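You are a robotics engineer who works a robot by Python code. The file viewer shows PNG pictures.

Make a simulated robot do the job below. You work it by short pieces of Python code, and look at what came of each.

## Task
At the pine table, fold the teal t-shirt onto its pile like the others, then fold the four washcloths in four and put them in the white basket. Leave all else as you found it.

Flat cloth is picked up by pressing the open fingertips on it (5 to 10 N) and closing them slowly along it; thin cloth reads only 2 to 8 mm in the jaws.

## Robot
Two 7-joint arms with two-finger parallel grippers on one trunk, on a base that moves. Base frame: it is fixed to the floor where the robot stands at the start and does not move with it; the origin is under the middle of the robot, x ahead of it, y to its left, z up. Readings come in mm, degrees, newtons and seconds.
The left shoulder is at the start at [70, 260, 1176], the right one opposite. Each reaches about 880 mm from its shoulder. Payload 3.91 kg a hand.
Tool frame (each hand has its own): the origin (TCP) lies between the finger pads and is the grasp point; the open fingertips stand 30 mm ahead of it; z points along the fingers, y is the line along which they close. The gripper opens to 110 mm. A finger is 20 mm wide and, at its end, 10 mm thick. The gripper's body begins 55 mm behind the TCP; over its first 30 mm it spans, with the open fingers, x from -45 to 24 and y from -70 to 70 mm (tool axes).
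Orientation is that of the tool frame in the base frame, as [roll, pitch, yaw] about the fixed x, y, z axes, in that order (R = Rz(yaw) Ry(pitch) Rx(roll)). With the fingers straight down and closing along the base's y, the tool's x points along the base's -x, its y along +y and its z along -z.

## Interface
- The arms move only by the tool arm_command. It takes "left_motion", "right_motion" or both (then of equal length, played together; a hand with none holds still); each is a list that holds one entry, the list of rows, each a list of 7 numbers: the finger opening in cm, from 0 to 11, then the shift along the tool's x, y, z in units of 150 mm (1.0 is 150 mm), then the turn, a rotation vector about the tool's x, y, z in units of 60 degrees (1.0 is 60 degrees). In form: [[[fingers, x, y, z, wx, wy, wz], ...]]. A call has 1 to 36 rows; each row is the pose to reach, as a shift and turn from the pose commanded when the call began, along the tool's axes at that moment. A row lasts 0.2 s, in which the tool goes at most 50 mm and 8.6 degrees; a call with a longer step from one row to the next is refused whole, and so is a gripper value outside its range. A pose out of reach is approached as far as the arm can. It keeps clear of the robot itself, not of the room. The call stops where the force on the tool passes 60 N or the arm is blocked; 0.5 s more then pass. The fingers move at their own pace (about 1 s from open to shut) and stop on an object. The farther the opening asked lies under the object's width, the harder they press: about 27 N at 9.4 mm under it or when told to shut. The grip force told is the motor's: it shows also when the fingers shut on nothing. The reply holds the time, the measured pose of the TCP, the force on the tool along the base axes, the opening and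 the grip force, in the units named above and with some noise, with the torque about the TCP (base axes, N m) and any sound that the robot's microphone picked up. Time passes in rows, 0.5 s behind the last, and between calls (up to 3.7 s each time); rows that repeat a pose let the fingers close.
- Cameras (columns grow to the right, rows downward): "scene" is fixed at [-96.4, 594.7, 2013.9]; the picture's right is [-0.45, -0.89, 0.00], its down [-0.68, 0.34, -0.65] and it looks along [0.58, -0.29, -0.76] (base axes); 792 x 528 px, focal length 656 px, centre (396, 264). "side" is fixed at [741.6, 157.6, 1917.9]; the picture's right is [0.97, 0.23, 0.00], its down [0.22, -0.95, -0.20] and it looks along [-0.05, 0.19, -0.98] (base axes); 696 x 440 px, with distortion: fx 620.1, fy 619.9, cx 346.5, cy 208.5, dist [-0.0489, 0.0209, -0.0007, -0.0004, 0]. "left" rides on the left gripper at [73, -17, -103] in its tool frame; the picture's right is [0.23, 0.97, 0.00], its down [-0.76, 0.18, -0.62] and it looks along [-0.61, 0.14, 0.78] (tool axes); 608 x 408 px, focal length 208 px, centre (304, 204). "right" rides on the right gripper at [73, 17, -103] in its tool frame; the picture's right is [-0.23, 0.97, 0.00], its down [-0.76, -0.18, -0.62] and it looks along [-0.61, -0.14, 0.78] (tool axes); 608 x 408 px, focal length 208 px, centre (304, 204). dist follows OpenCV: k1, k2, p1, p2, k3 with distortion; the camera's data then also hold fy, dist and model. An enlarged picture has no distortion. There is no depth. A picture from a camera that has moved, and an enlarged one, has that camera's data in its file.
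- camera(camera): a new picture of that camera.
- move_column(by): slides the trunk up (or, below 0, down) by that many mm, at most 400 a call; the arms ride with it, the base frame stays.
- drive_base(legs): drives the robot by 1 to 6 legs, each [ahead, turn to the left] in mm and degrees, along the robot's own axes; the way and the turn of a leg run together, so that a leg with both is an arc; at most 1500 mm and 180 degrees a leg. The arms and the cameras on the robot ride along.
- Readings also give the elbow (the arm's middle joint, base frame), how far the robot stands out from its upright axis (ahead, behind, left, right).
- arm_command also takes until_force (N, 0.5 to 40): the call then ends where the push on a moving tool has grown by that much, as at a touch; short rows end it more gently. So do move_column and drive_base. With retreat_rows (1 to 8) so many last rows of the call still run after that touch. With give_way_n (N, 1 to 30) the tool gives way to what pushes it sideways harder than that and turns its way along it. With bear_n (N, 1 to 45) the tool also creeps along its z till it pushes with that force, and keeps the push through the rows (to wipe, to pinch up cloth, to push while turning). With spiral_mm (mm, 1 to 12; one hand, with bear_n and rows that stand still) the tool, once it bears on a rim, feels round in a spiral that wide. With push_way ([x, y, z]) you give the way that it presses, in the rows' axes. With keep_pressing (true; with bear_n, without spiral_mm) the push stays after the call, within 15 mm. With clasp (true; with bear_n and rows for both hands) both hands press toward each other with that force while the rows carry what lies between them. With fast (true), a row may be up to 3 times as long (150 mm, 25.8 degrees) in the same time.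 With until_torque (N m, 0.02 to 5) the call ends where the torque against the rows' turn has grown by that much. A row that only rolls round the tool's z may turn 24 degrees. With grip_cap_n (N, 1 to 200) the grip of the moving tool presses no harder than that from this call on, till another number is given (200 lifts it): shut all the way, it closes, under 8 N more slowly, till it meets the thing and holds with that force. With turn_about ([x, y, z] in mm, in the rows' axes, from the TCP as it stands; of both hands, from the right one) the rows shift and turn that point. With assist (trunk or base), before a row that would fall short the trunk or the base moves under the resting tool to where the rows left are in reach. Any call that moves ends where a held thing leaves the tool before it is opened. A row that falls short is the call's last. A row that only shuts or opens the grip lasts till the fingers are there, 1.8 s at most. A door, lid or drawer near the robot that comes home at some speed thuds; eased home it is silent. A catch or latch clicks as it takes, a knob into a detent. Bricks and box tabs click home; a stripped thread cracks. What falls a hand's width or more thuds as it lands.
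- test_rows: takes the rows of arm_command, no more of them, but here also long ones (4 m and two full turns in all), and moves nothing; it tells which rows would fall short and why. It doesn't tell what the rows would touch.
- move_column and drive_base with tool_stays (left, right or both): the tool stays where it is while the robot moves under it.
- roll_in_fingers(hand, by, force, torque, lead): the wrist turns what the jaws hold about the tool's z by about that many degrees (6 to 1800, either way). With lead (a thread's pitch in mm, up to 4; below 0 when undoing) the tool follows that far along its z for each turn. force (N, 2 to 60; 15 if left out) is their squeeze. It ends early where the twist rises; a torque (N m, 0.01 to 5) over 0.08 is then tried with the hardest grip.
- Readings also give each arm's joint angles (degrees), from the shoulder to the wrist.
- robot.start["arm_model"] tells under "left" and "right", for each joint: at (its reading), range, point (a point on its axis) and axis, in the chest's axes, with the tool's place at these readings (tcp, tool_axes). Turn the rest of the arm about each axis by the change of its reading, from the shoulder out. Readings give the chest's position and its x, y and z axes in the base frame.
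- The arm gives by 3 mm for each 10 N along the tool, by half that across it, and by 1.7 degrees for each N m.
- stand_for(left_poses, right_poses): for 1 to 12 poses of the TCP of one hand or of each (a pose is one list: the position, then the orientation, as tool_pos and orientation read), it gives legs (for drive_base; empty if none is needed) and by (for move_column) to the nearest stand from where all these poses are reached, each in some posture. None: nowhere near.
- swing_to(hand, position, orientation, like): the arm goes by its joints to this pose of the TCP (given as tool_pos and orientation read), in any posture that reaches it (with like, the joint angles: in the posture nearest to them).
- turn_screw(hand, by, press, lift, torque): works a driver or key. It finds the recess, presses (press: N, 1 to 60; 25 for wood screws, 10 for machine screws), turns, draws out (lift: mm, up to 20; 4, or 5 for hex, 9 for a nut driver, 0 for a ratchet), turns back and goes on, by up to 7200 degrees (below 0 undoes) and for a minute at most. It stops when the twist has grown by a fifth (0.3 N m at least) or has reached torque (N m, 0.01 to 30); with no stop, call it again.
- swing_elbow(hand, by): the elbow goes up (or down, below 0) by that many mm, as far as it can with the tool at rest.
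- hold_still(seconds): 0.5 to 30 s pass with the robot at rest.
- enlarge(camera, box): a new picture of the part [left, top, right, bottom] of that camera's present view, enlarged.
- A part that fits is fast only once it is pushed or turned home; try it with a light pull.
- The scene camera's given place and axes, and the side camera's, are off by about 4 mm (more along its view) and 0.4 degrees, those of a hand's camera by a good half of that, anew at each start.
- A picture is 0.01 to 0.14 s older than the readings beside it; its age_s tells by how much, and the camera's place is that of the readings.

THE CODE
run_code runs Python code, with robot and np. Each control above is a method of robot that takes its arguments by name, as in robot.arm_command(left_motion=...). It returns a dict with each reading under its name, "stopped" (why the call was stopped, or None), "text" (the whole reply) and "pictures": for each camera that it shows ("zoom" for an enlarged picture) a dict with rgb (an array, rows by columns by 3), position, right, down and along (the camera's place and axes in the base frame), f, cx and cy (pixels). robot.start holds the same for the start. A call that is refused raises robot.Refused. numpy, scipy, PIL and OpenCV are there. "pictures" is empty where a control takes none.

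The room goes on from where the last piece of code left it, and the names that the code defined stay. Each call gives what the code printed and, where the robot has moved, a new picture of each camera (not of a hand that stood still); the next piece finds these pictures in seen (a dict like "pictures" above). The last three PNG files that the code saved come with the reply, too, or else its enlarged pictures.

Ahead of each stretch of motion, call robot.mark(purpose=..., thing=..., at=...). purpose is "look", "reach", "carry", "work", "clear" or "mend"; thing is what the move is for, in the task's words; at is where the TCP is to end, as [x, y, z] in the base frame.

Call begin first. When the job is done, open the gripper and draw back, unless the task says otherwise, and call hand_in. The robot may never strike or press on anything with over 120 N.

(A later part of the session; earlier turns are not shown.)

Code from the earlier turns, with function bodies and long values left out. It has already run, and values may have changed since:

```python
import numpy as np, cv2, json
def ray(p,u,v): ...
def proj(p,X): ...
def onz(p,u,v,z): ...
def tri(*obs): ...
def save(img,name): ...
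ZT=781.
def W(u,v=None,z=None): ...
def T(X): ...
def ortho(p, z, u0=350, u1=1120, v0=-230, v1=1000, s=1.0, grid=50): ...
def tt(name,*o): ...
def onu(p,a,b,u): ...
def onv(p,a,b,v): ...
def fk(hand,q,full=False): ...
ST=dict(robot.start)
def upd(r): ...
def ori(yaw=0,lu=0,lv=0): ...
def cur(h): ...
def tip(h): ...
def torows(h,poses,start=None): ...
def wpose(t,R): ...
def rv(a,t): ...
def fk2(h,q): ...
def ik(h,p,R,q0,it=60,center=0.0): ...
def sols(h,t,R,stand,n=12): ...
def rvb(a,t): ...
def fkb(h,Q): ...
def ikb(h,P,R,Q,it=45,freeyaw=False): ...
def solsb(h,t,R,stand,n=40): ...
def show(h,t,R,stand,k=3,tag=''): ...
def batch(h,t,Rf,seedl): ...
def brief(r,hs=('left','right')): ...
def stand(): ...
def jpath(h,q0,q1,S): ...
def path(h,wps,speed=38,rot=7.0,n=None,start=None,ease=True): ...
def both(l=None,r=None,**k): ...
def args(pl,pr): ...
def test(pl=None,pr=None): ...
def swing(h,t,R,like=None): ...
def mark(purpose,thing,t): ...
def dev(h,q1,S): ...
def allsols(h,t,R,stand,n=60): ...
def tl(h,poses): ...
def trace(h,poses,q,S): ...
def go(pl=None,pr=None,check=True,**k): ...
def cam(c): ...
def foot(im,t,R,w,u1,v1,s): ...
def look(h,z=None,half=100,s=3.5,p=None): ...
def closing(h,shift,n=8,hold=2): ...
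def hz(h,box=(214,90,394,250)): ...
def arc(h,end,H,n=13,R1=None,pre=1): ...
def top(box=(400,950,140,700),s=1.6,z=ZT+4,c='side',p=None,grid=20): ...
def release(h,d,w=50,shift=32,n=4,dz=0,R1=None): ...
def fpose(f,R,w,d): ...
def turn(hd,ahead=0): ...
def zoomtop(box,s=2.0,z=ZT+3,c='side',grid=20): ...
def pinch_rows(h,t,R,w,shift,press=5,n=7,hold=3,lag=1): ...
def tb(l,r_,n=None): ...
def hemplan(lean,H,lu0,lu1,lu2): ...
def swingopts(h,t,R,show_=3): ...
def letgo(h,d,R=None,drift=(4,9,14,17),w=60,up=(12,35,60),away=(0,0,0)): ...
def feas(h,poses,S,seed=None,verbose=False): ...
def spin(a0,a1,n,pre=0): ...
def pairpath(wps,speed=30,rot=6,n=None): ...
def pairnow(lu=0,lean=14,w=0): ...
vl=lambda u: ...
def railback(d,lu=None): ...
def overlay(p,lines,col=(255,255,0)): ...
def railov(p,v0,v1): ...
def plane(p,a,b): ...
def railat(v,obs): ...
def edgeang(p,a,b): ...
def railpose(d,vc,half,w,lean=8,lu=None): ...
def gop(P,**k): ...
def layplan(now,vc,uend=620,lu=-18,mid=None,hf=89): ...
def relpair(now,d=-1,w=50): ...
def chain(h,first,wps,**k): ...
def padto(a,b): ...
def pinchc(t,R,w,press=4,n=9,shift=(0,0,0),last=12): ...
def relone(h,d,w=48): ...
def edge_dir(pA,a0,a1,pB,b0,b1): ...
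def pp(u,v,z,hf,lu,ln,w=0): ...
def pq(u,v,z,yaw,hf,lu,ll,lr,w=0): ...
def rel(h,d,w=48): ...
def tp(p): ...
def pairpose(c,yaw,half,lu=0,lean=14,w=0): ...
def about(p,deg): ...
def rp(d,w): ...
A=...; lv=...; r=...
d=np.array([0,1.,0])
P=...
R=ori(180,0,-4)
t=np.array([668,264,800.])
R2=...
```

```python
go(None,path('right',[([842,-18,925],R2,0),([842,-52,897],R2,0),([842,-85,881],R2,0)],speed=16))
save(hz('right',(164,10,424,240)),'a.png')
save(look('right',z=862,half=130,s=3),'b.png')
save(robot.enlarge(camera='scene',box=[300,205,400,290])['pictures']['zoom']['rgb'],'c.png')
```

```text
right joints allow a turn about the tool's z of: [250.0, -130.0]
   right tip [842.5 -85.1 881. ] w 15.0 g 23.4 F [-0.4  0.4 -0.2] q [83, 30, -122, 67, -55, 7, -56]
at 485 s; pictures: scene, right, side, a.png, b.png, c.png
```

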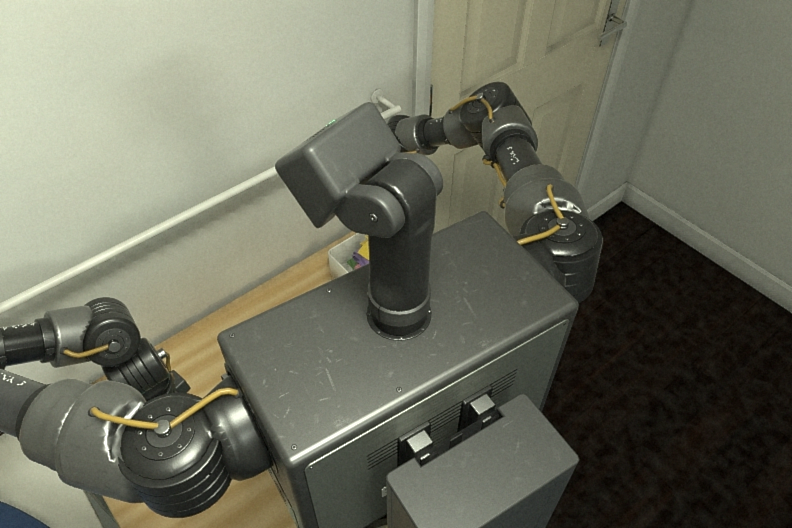

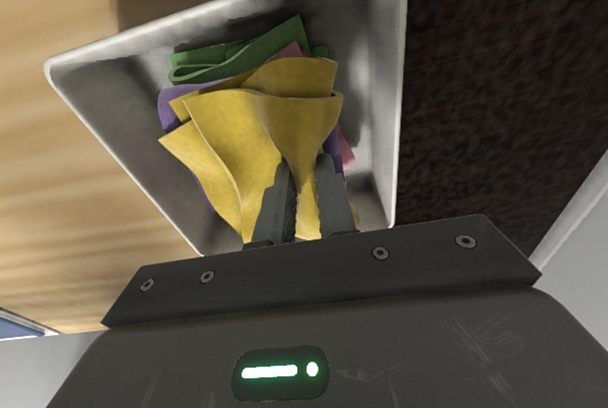

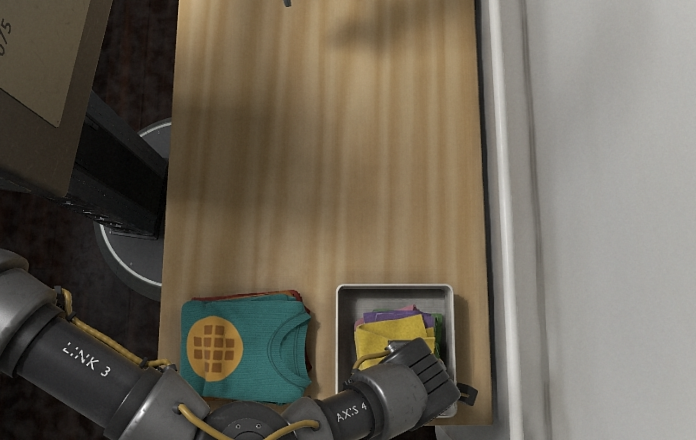

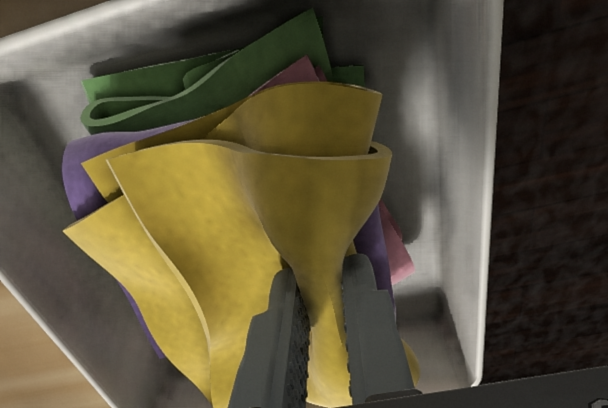

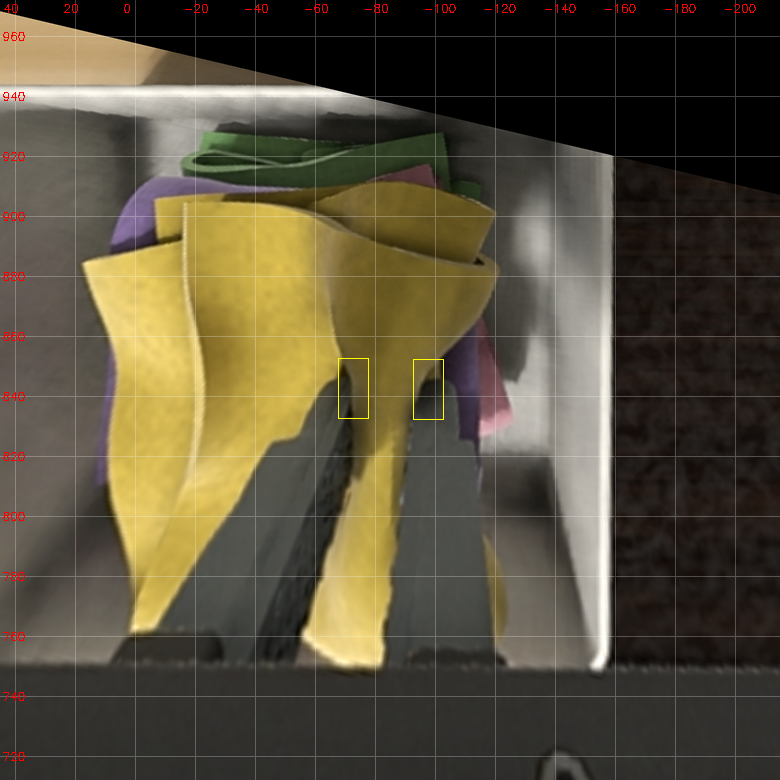

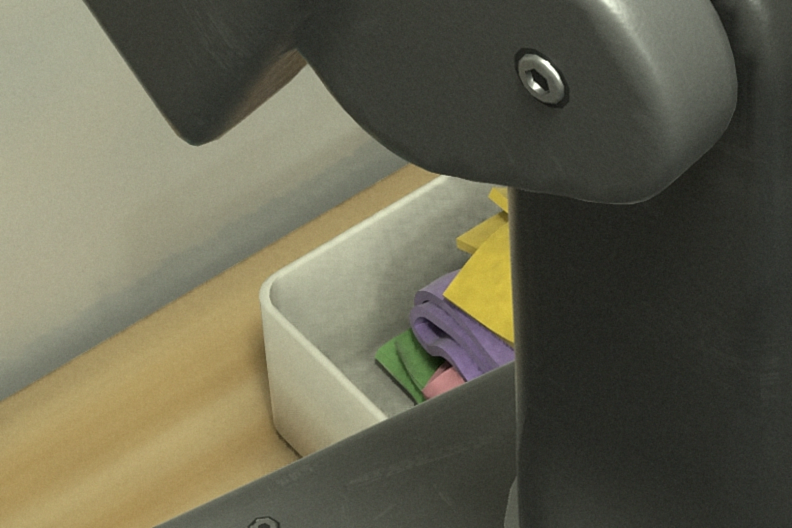

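```python
P=[([842,-88,882],R2,0),([842,-93,883],R2,32),([842,-97,884],R2,56),([842,-99,887],R2,76),([842,-98,898],R2,82),([838,-88,922],R2,84),([826,-66,950],R2,84)]
mark('clear','yellow washcloth',P[-1][0])
go(None,P)
pe=robot.enlarge(camera='right',box=[174,0,434,210])['pictures']['zoom'];save(pe['rgb'],'a.png')
save(look('right',z=862,half=130,s=3),'b.png')
pe_c=robot.enlarge(camera='scene',box=[310,215,390,290])['pictures']['zoom'];save(pe_c['rgb'],'c.png')
```

```text
right joints allow a turn about the tool's z of: [230.0, -130.0]
   right tip [825.5 -66.5 949.4] w 84.9 g 0.2 F [-0.4  0.2 -0.1] q [91, 34, -119, 82, -62, 4, -50]
at 488 s; pictures: scene, right, side, a.png, b.png, c.png
```

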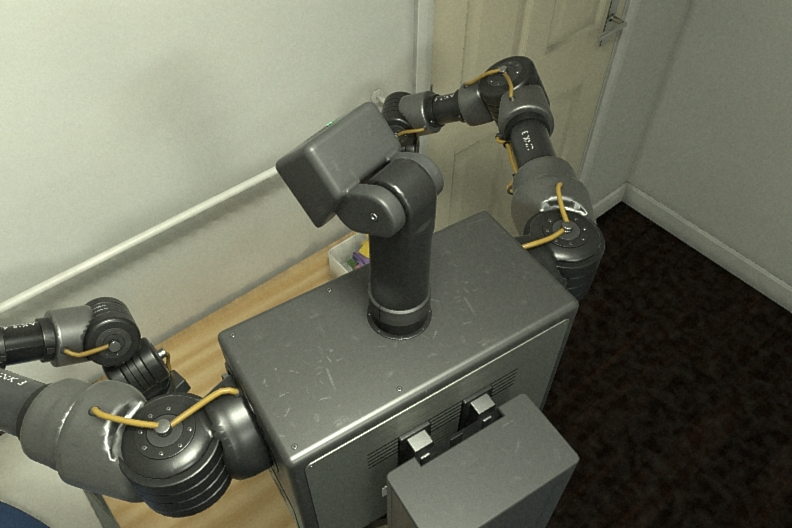

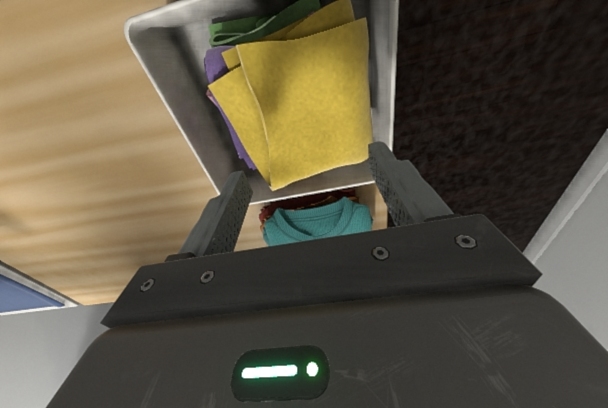

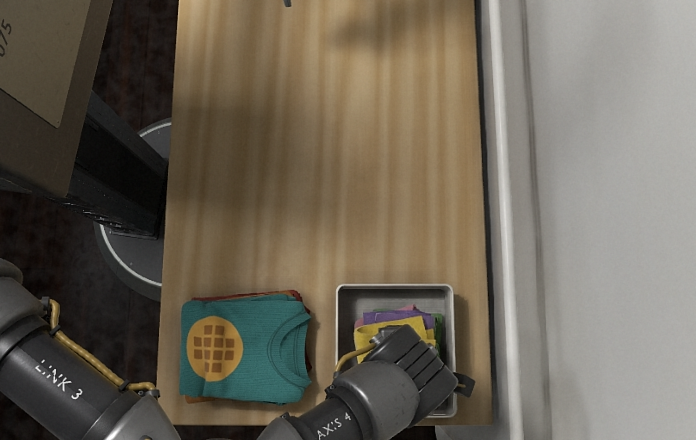

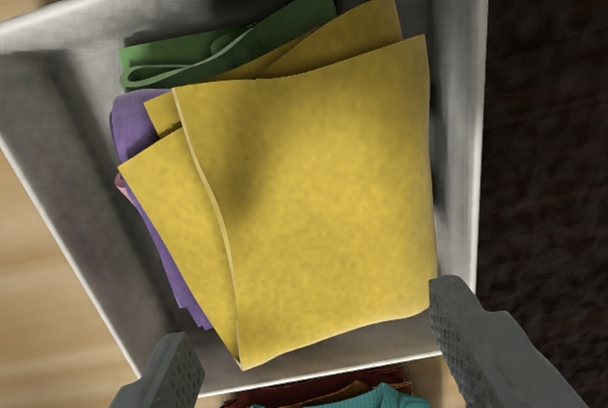

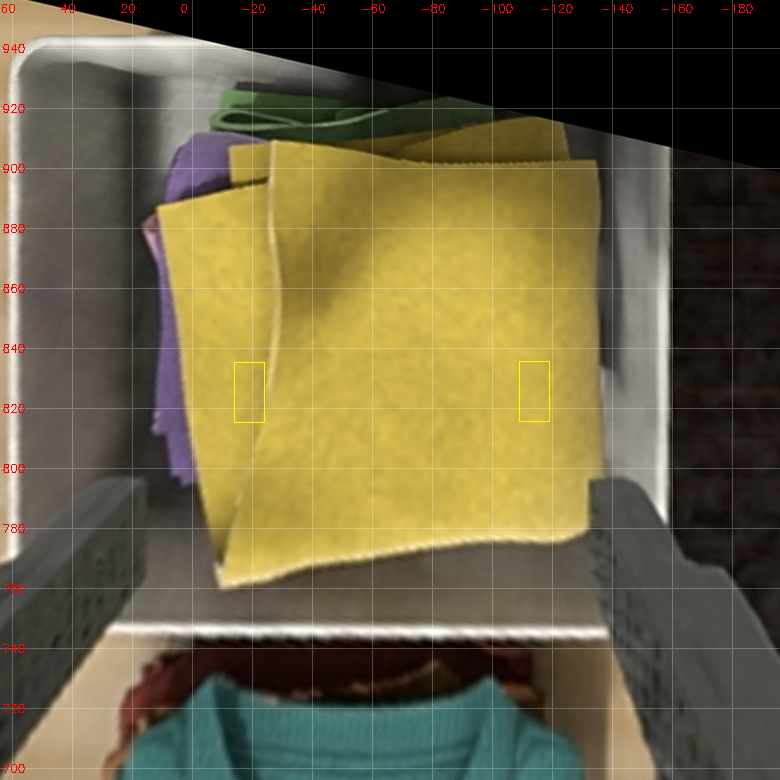

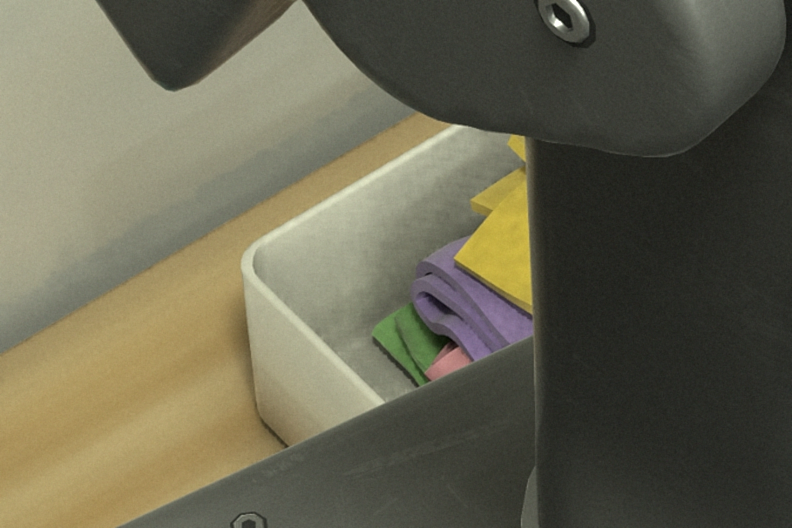

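```python
tt('y2',(pe,119,169),(pe_c,456,261))
tt('y3',(pe,146,103),(pe_c,472,201))
tt('ytop',(pe,173,89),(pe_c,508,143))
pe_s=robot.enlarge(camera='side',box=[335,285,455,405])['pictures']['zoom'];save(pe_s['rgb'],'a.png')
```

```text
y2 [885.  10. 865.] [0.6, 0.6]
y3 [906. -13. 861.] [0.4, 0.4]
ytop [908. -31. 876.] [0.2, 0.2]
at 488 s; pictures: a.png
```

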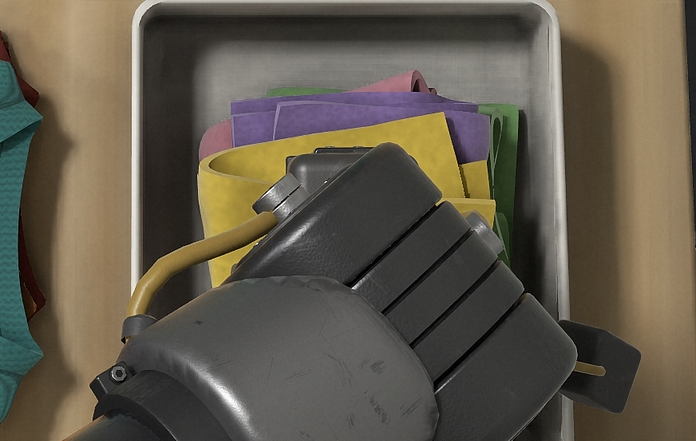

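```python
R2=ori(180,0,0)
mark('work','washcloths in the white basket',[846,-62,848])
go(None,path('right',[([845,-62,900],R2,34),([846,-62,862],R2,32)],speed=24,start=(*cur('right'),84)))
go(None,[([846,-62,862],R2,32)]*8,bear_n=7)
save(hz('right',(164,10,424,240)),'a.png')
t=tip('right')
mark('clear','washcloths in the white basket',[826,-66,950])
go(None,[([846,-62,z],R2,32) for z in (t[2]+5,t[2]+14,t[2]+28,t[2]+46)]+[([840,-63,922],R2,50),([826,-66,950],R2,70)])
pe=robot.enlarge(camera='right',box=[174,0,434,210])['pictures']['zoom'];save(pe['rgb'],'b.png')
pe_c=robot.enlarge(camera='scene',box=[310,215,390,290])['pictures']['zoom'];save(pe_c['rgb'],'c.png')
```

```text
right joints allow a turn about the tool's z of: [250.0, -130.0]
   right tip [846.3 -61.8 863.2] w 32.7 g 0.1 F [-0.6  0.   1.5] q [81, 27, -122, 66, -54, 6, -55]
   right joints allow a turn about the tool's z of: [260.0, -130.0]
   right tip [845.9 -61.5 855.1] w 32.4 g 0.0 F [-0.2 -0.4  3.4] q [80, 26, -122, 65, -53, 6, -55]
   right joints allow a turn about the tool's z of: [230.0, -130.0]
   right tip [826.4 -66.5 949.2] w 69.9 g 0.1 F [-0.3  0.1  0. ] q [91, 34, -119, 82, -62, 5, -50]
at 494 s; pictures: scene, right, side, a.png, b.png, c.png
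```

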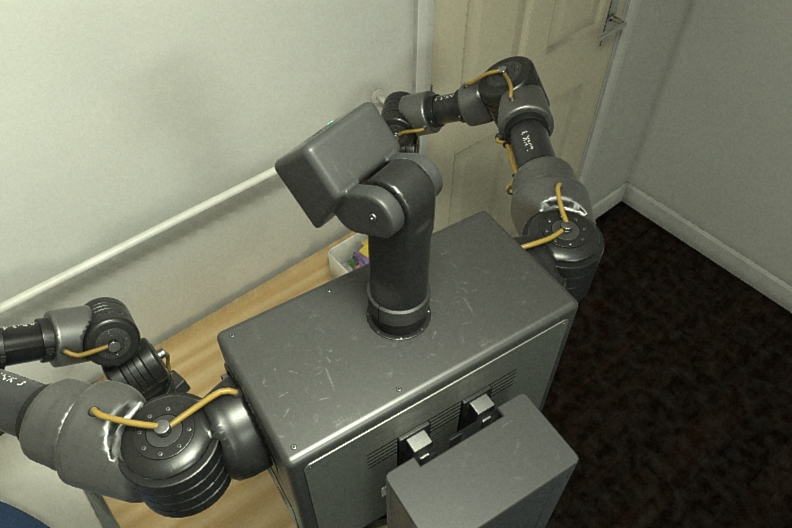

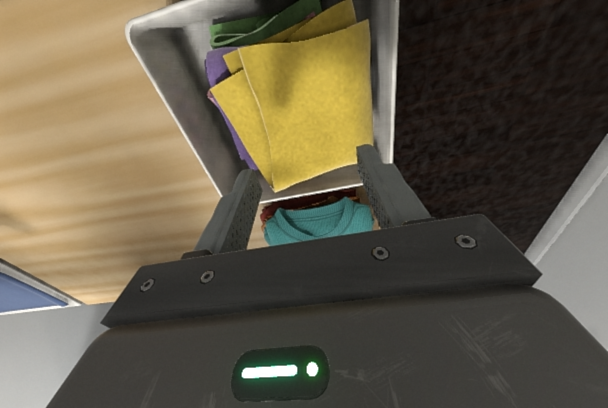

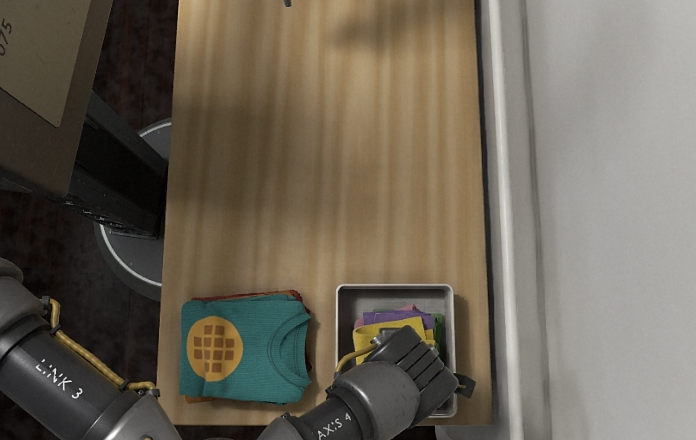

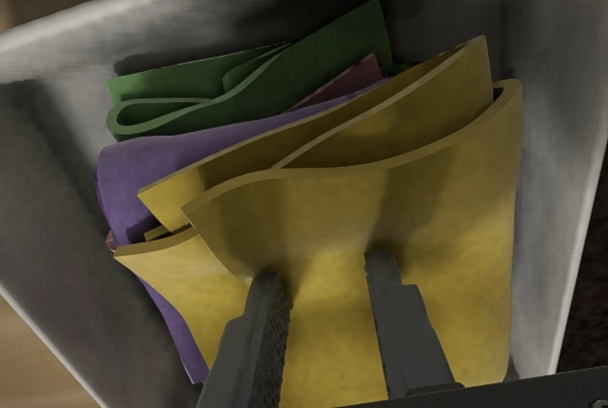

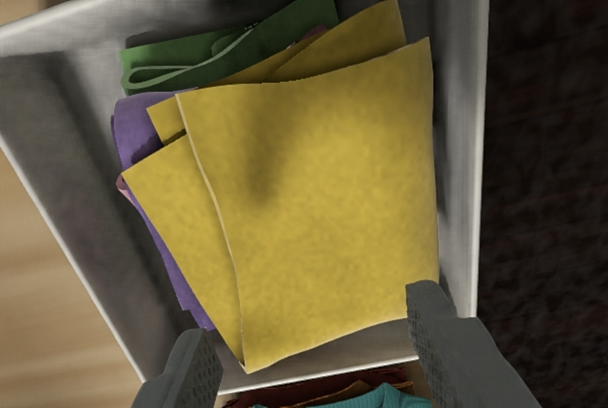

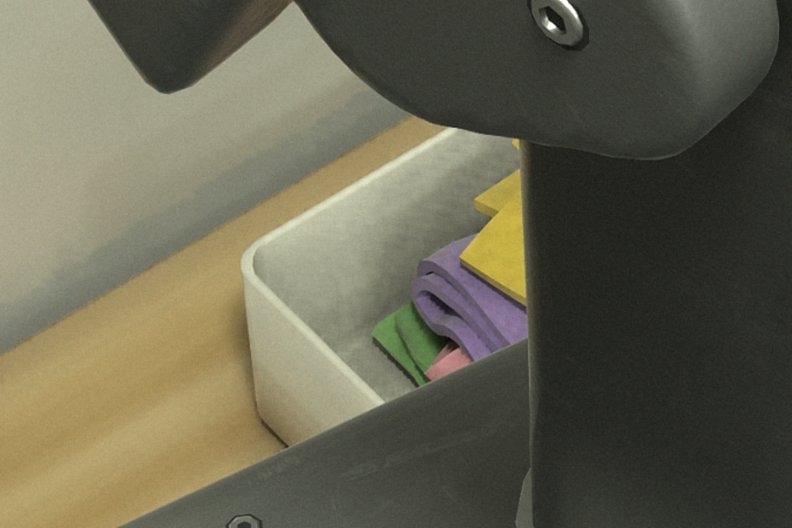

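```python
mark('clear','washcloths in the white basket',[715,215,1020])
go(None,path('right',[([780,60,1000],ori(180,-3,0),80),([715,215,1020],ori(180,-6,0),84)],speed=36,start=(*cur('right'),70)))
save(zoomtop((730,960,-170,80),s=3.2,z=855),'a.png')
save(robot.enlarge(camera='side',box=[160,270,480,430])['pictures']['zoom']['rgb'],'b.png')
save(robot.enlarge(camera='right',box=[380,0,608,240])['pictures']['zoom']['rgb'],'c.png')
print(ST['left_width'],ST['right_width'],tip('left').round(),tip('right').round())
```

```text
right joints allow a turn about the tool's z of: [160.0, -180.0]
   right tip [ 713.5  214.6 1019.7] w 82.8 g 0.1 F [-0.4  0.1 -0.3] q [97, 7, -112, 119, -70, -9, 12]
68.7 82.8 [700. 541. 960.] [ 714.  215. 1020.]
at 496 s; pictures: scene, right, side, a.png, b.png, c.png
```

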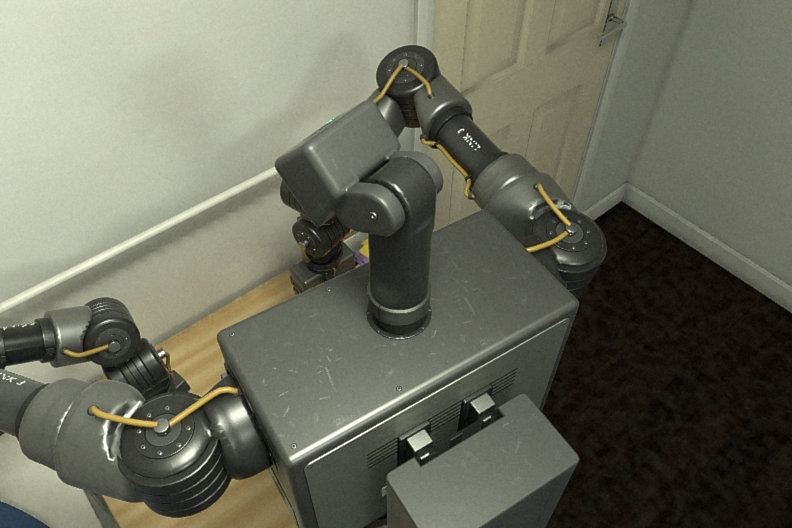

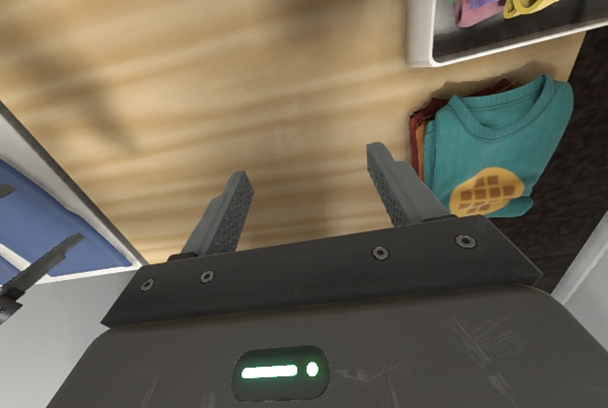

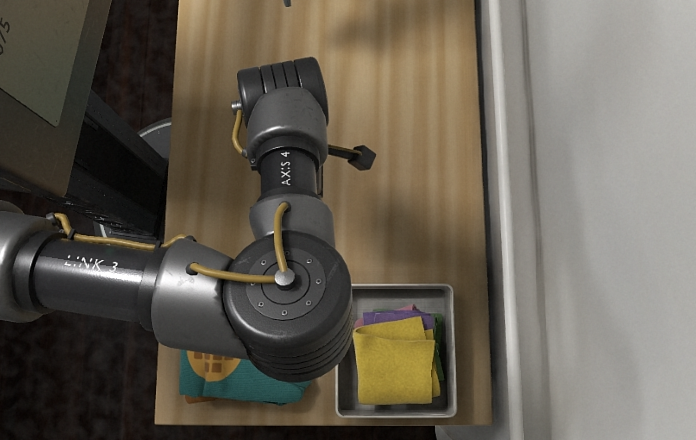

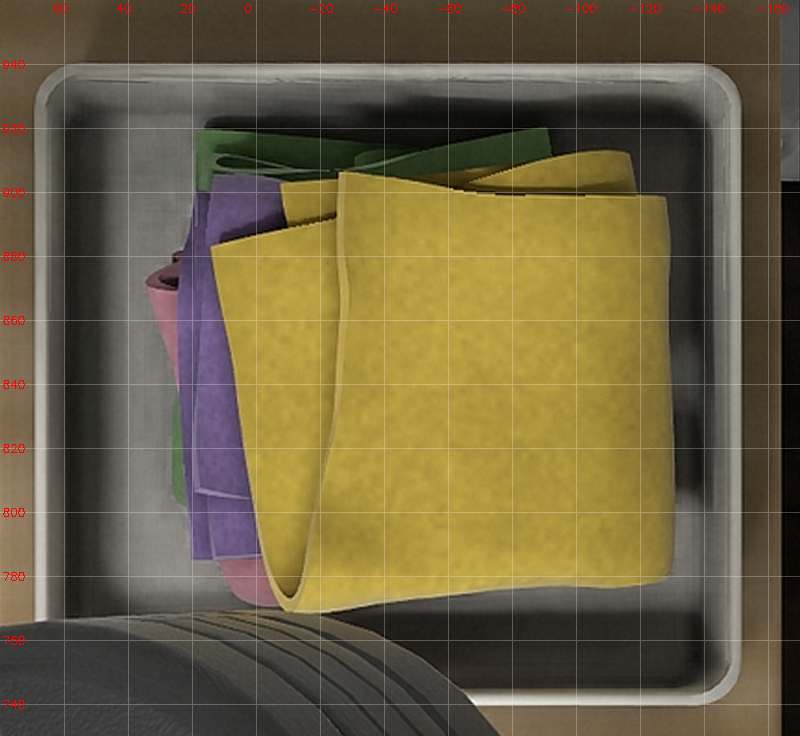

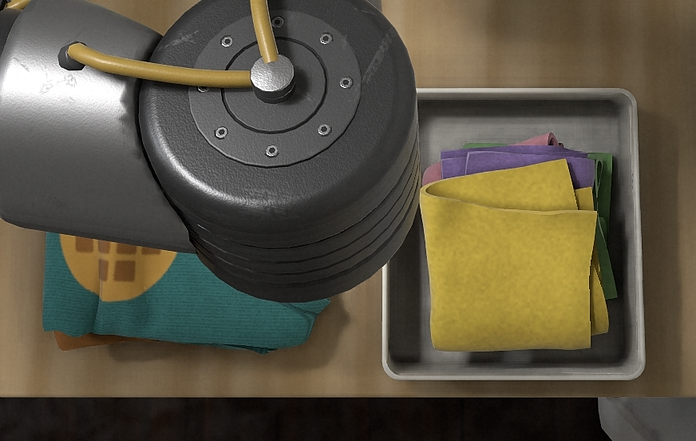

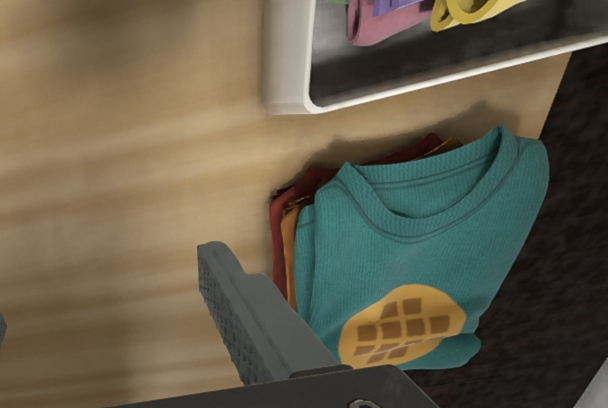

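Request:
hand_in()

```text
Handed in.
```

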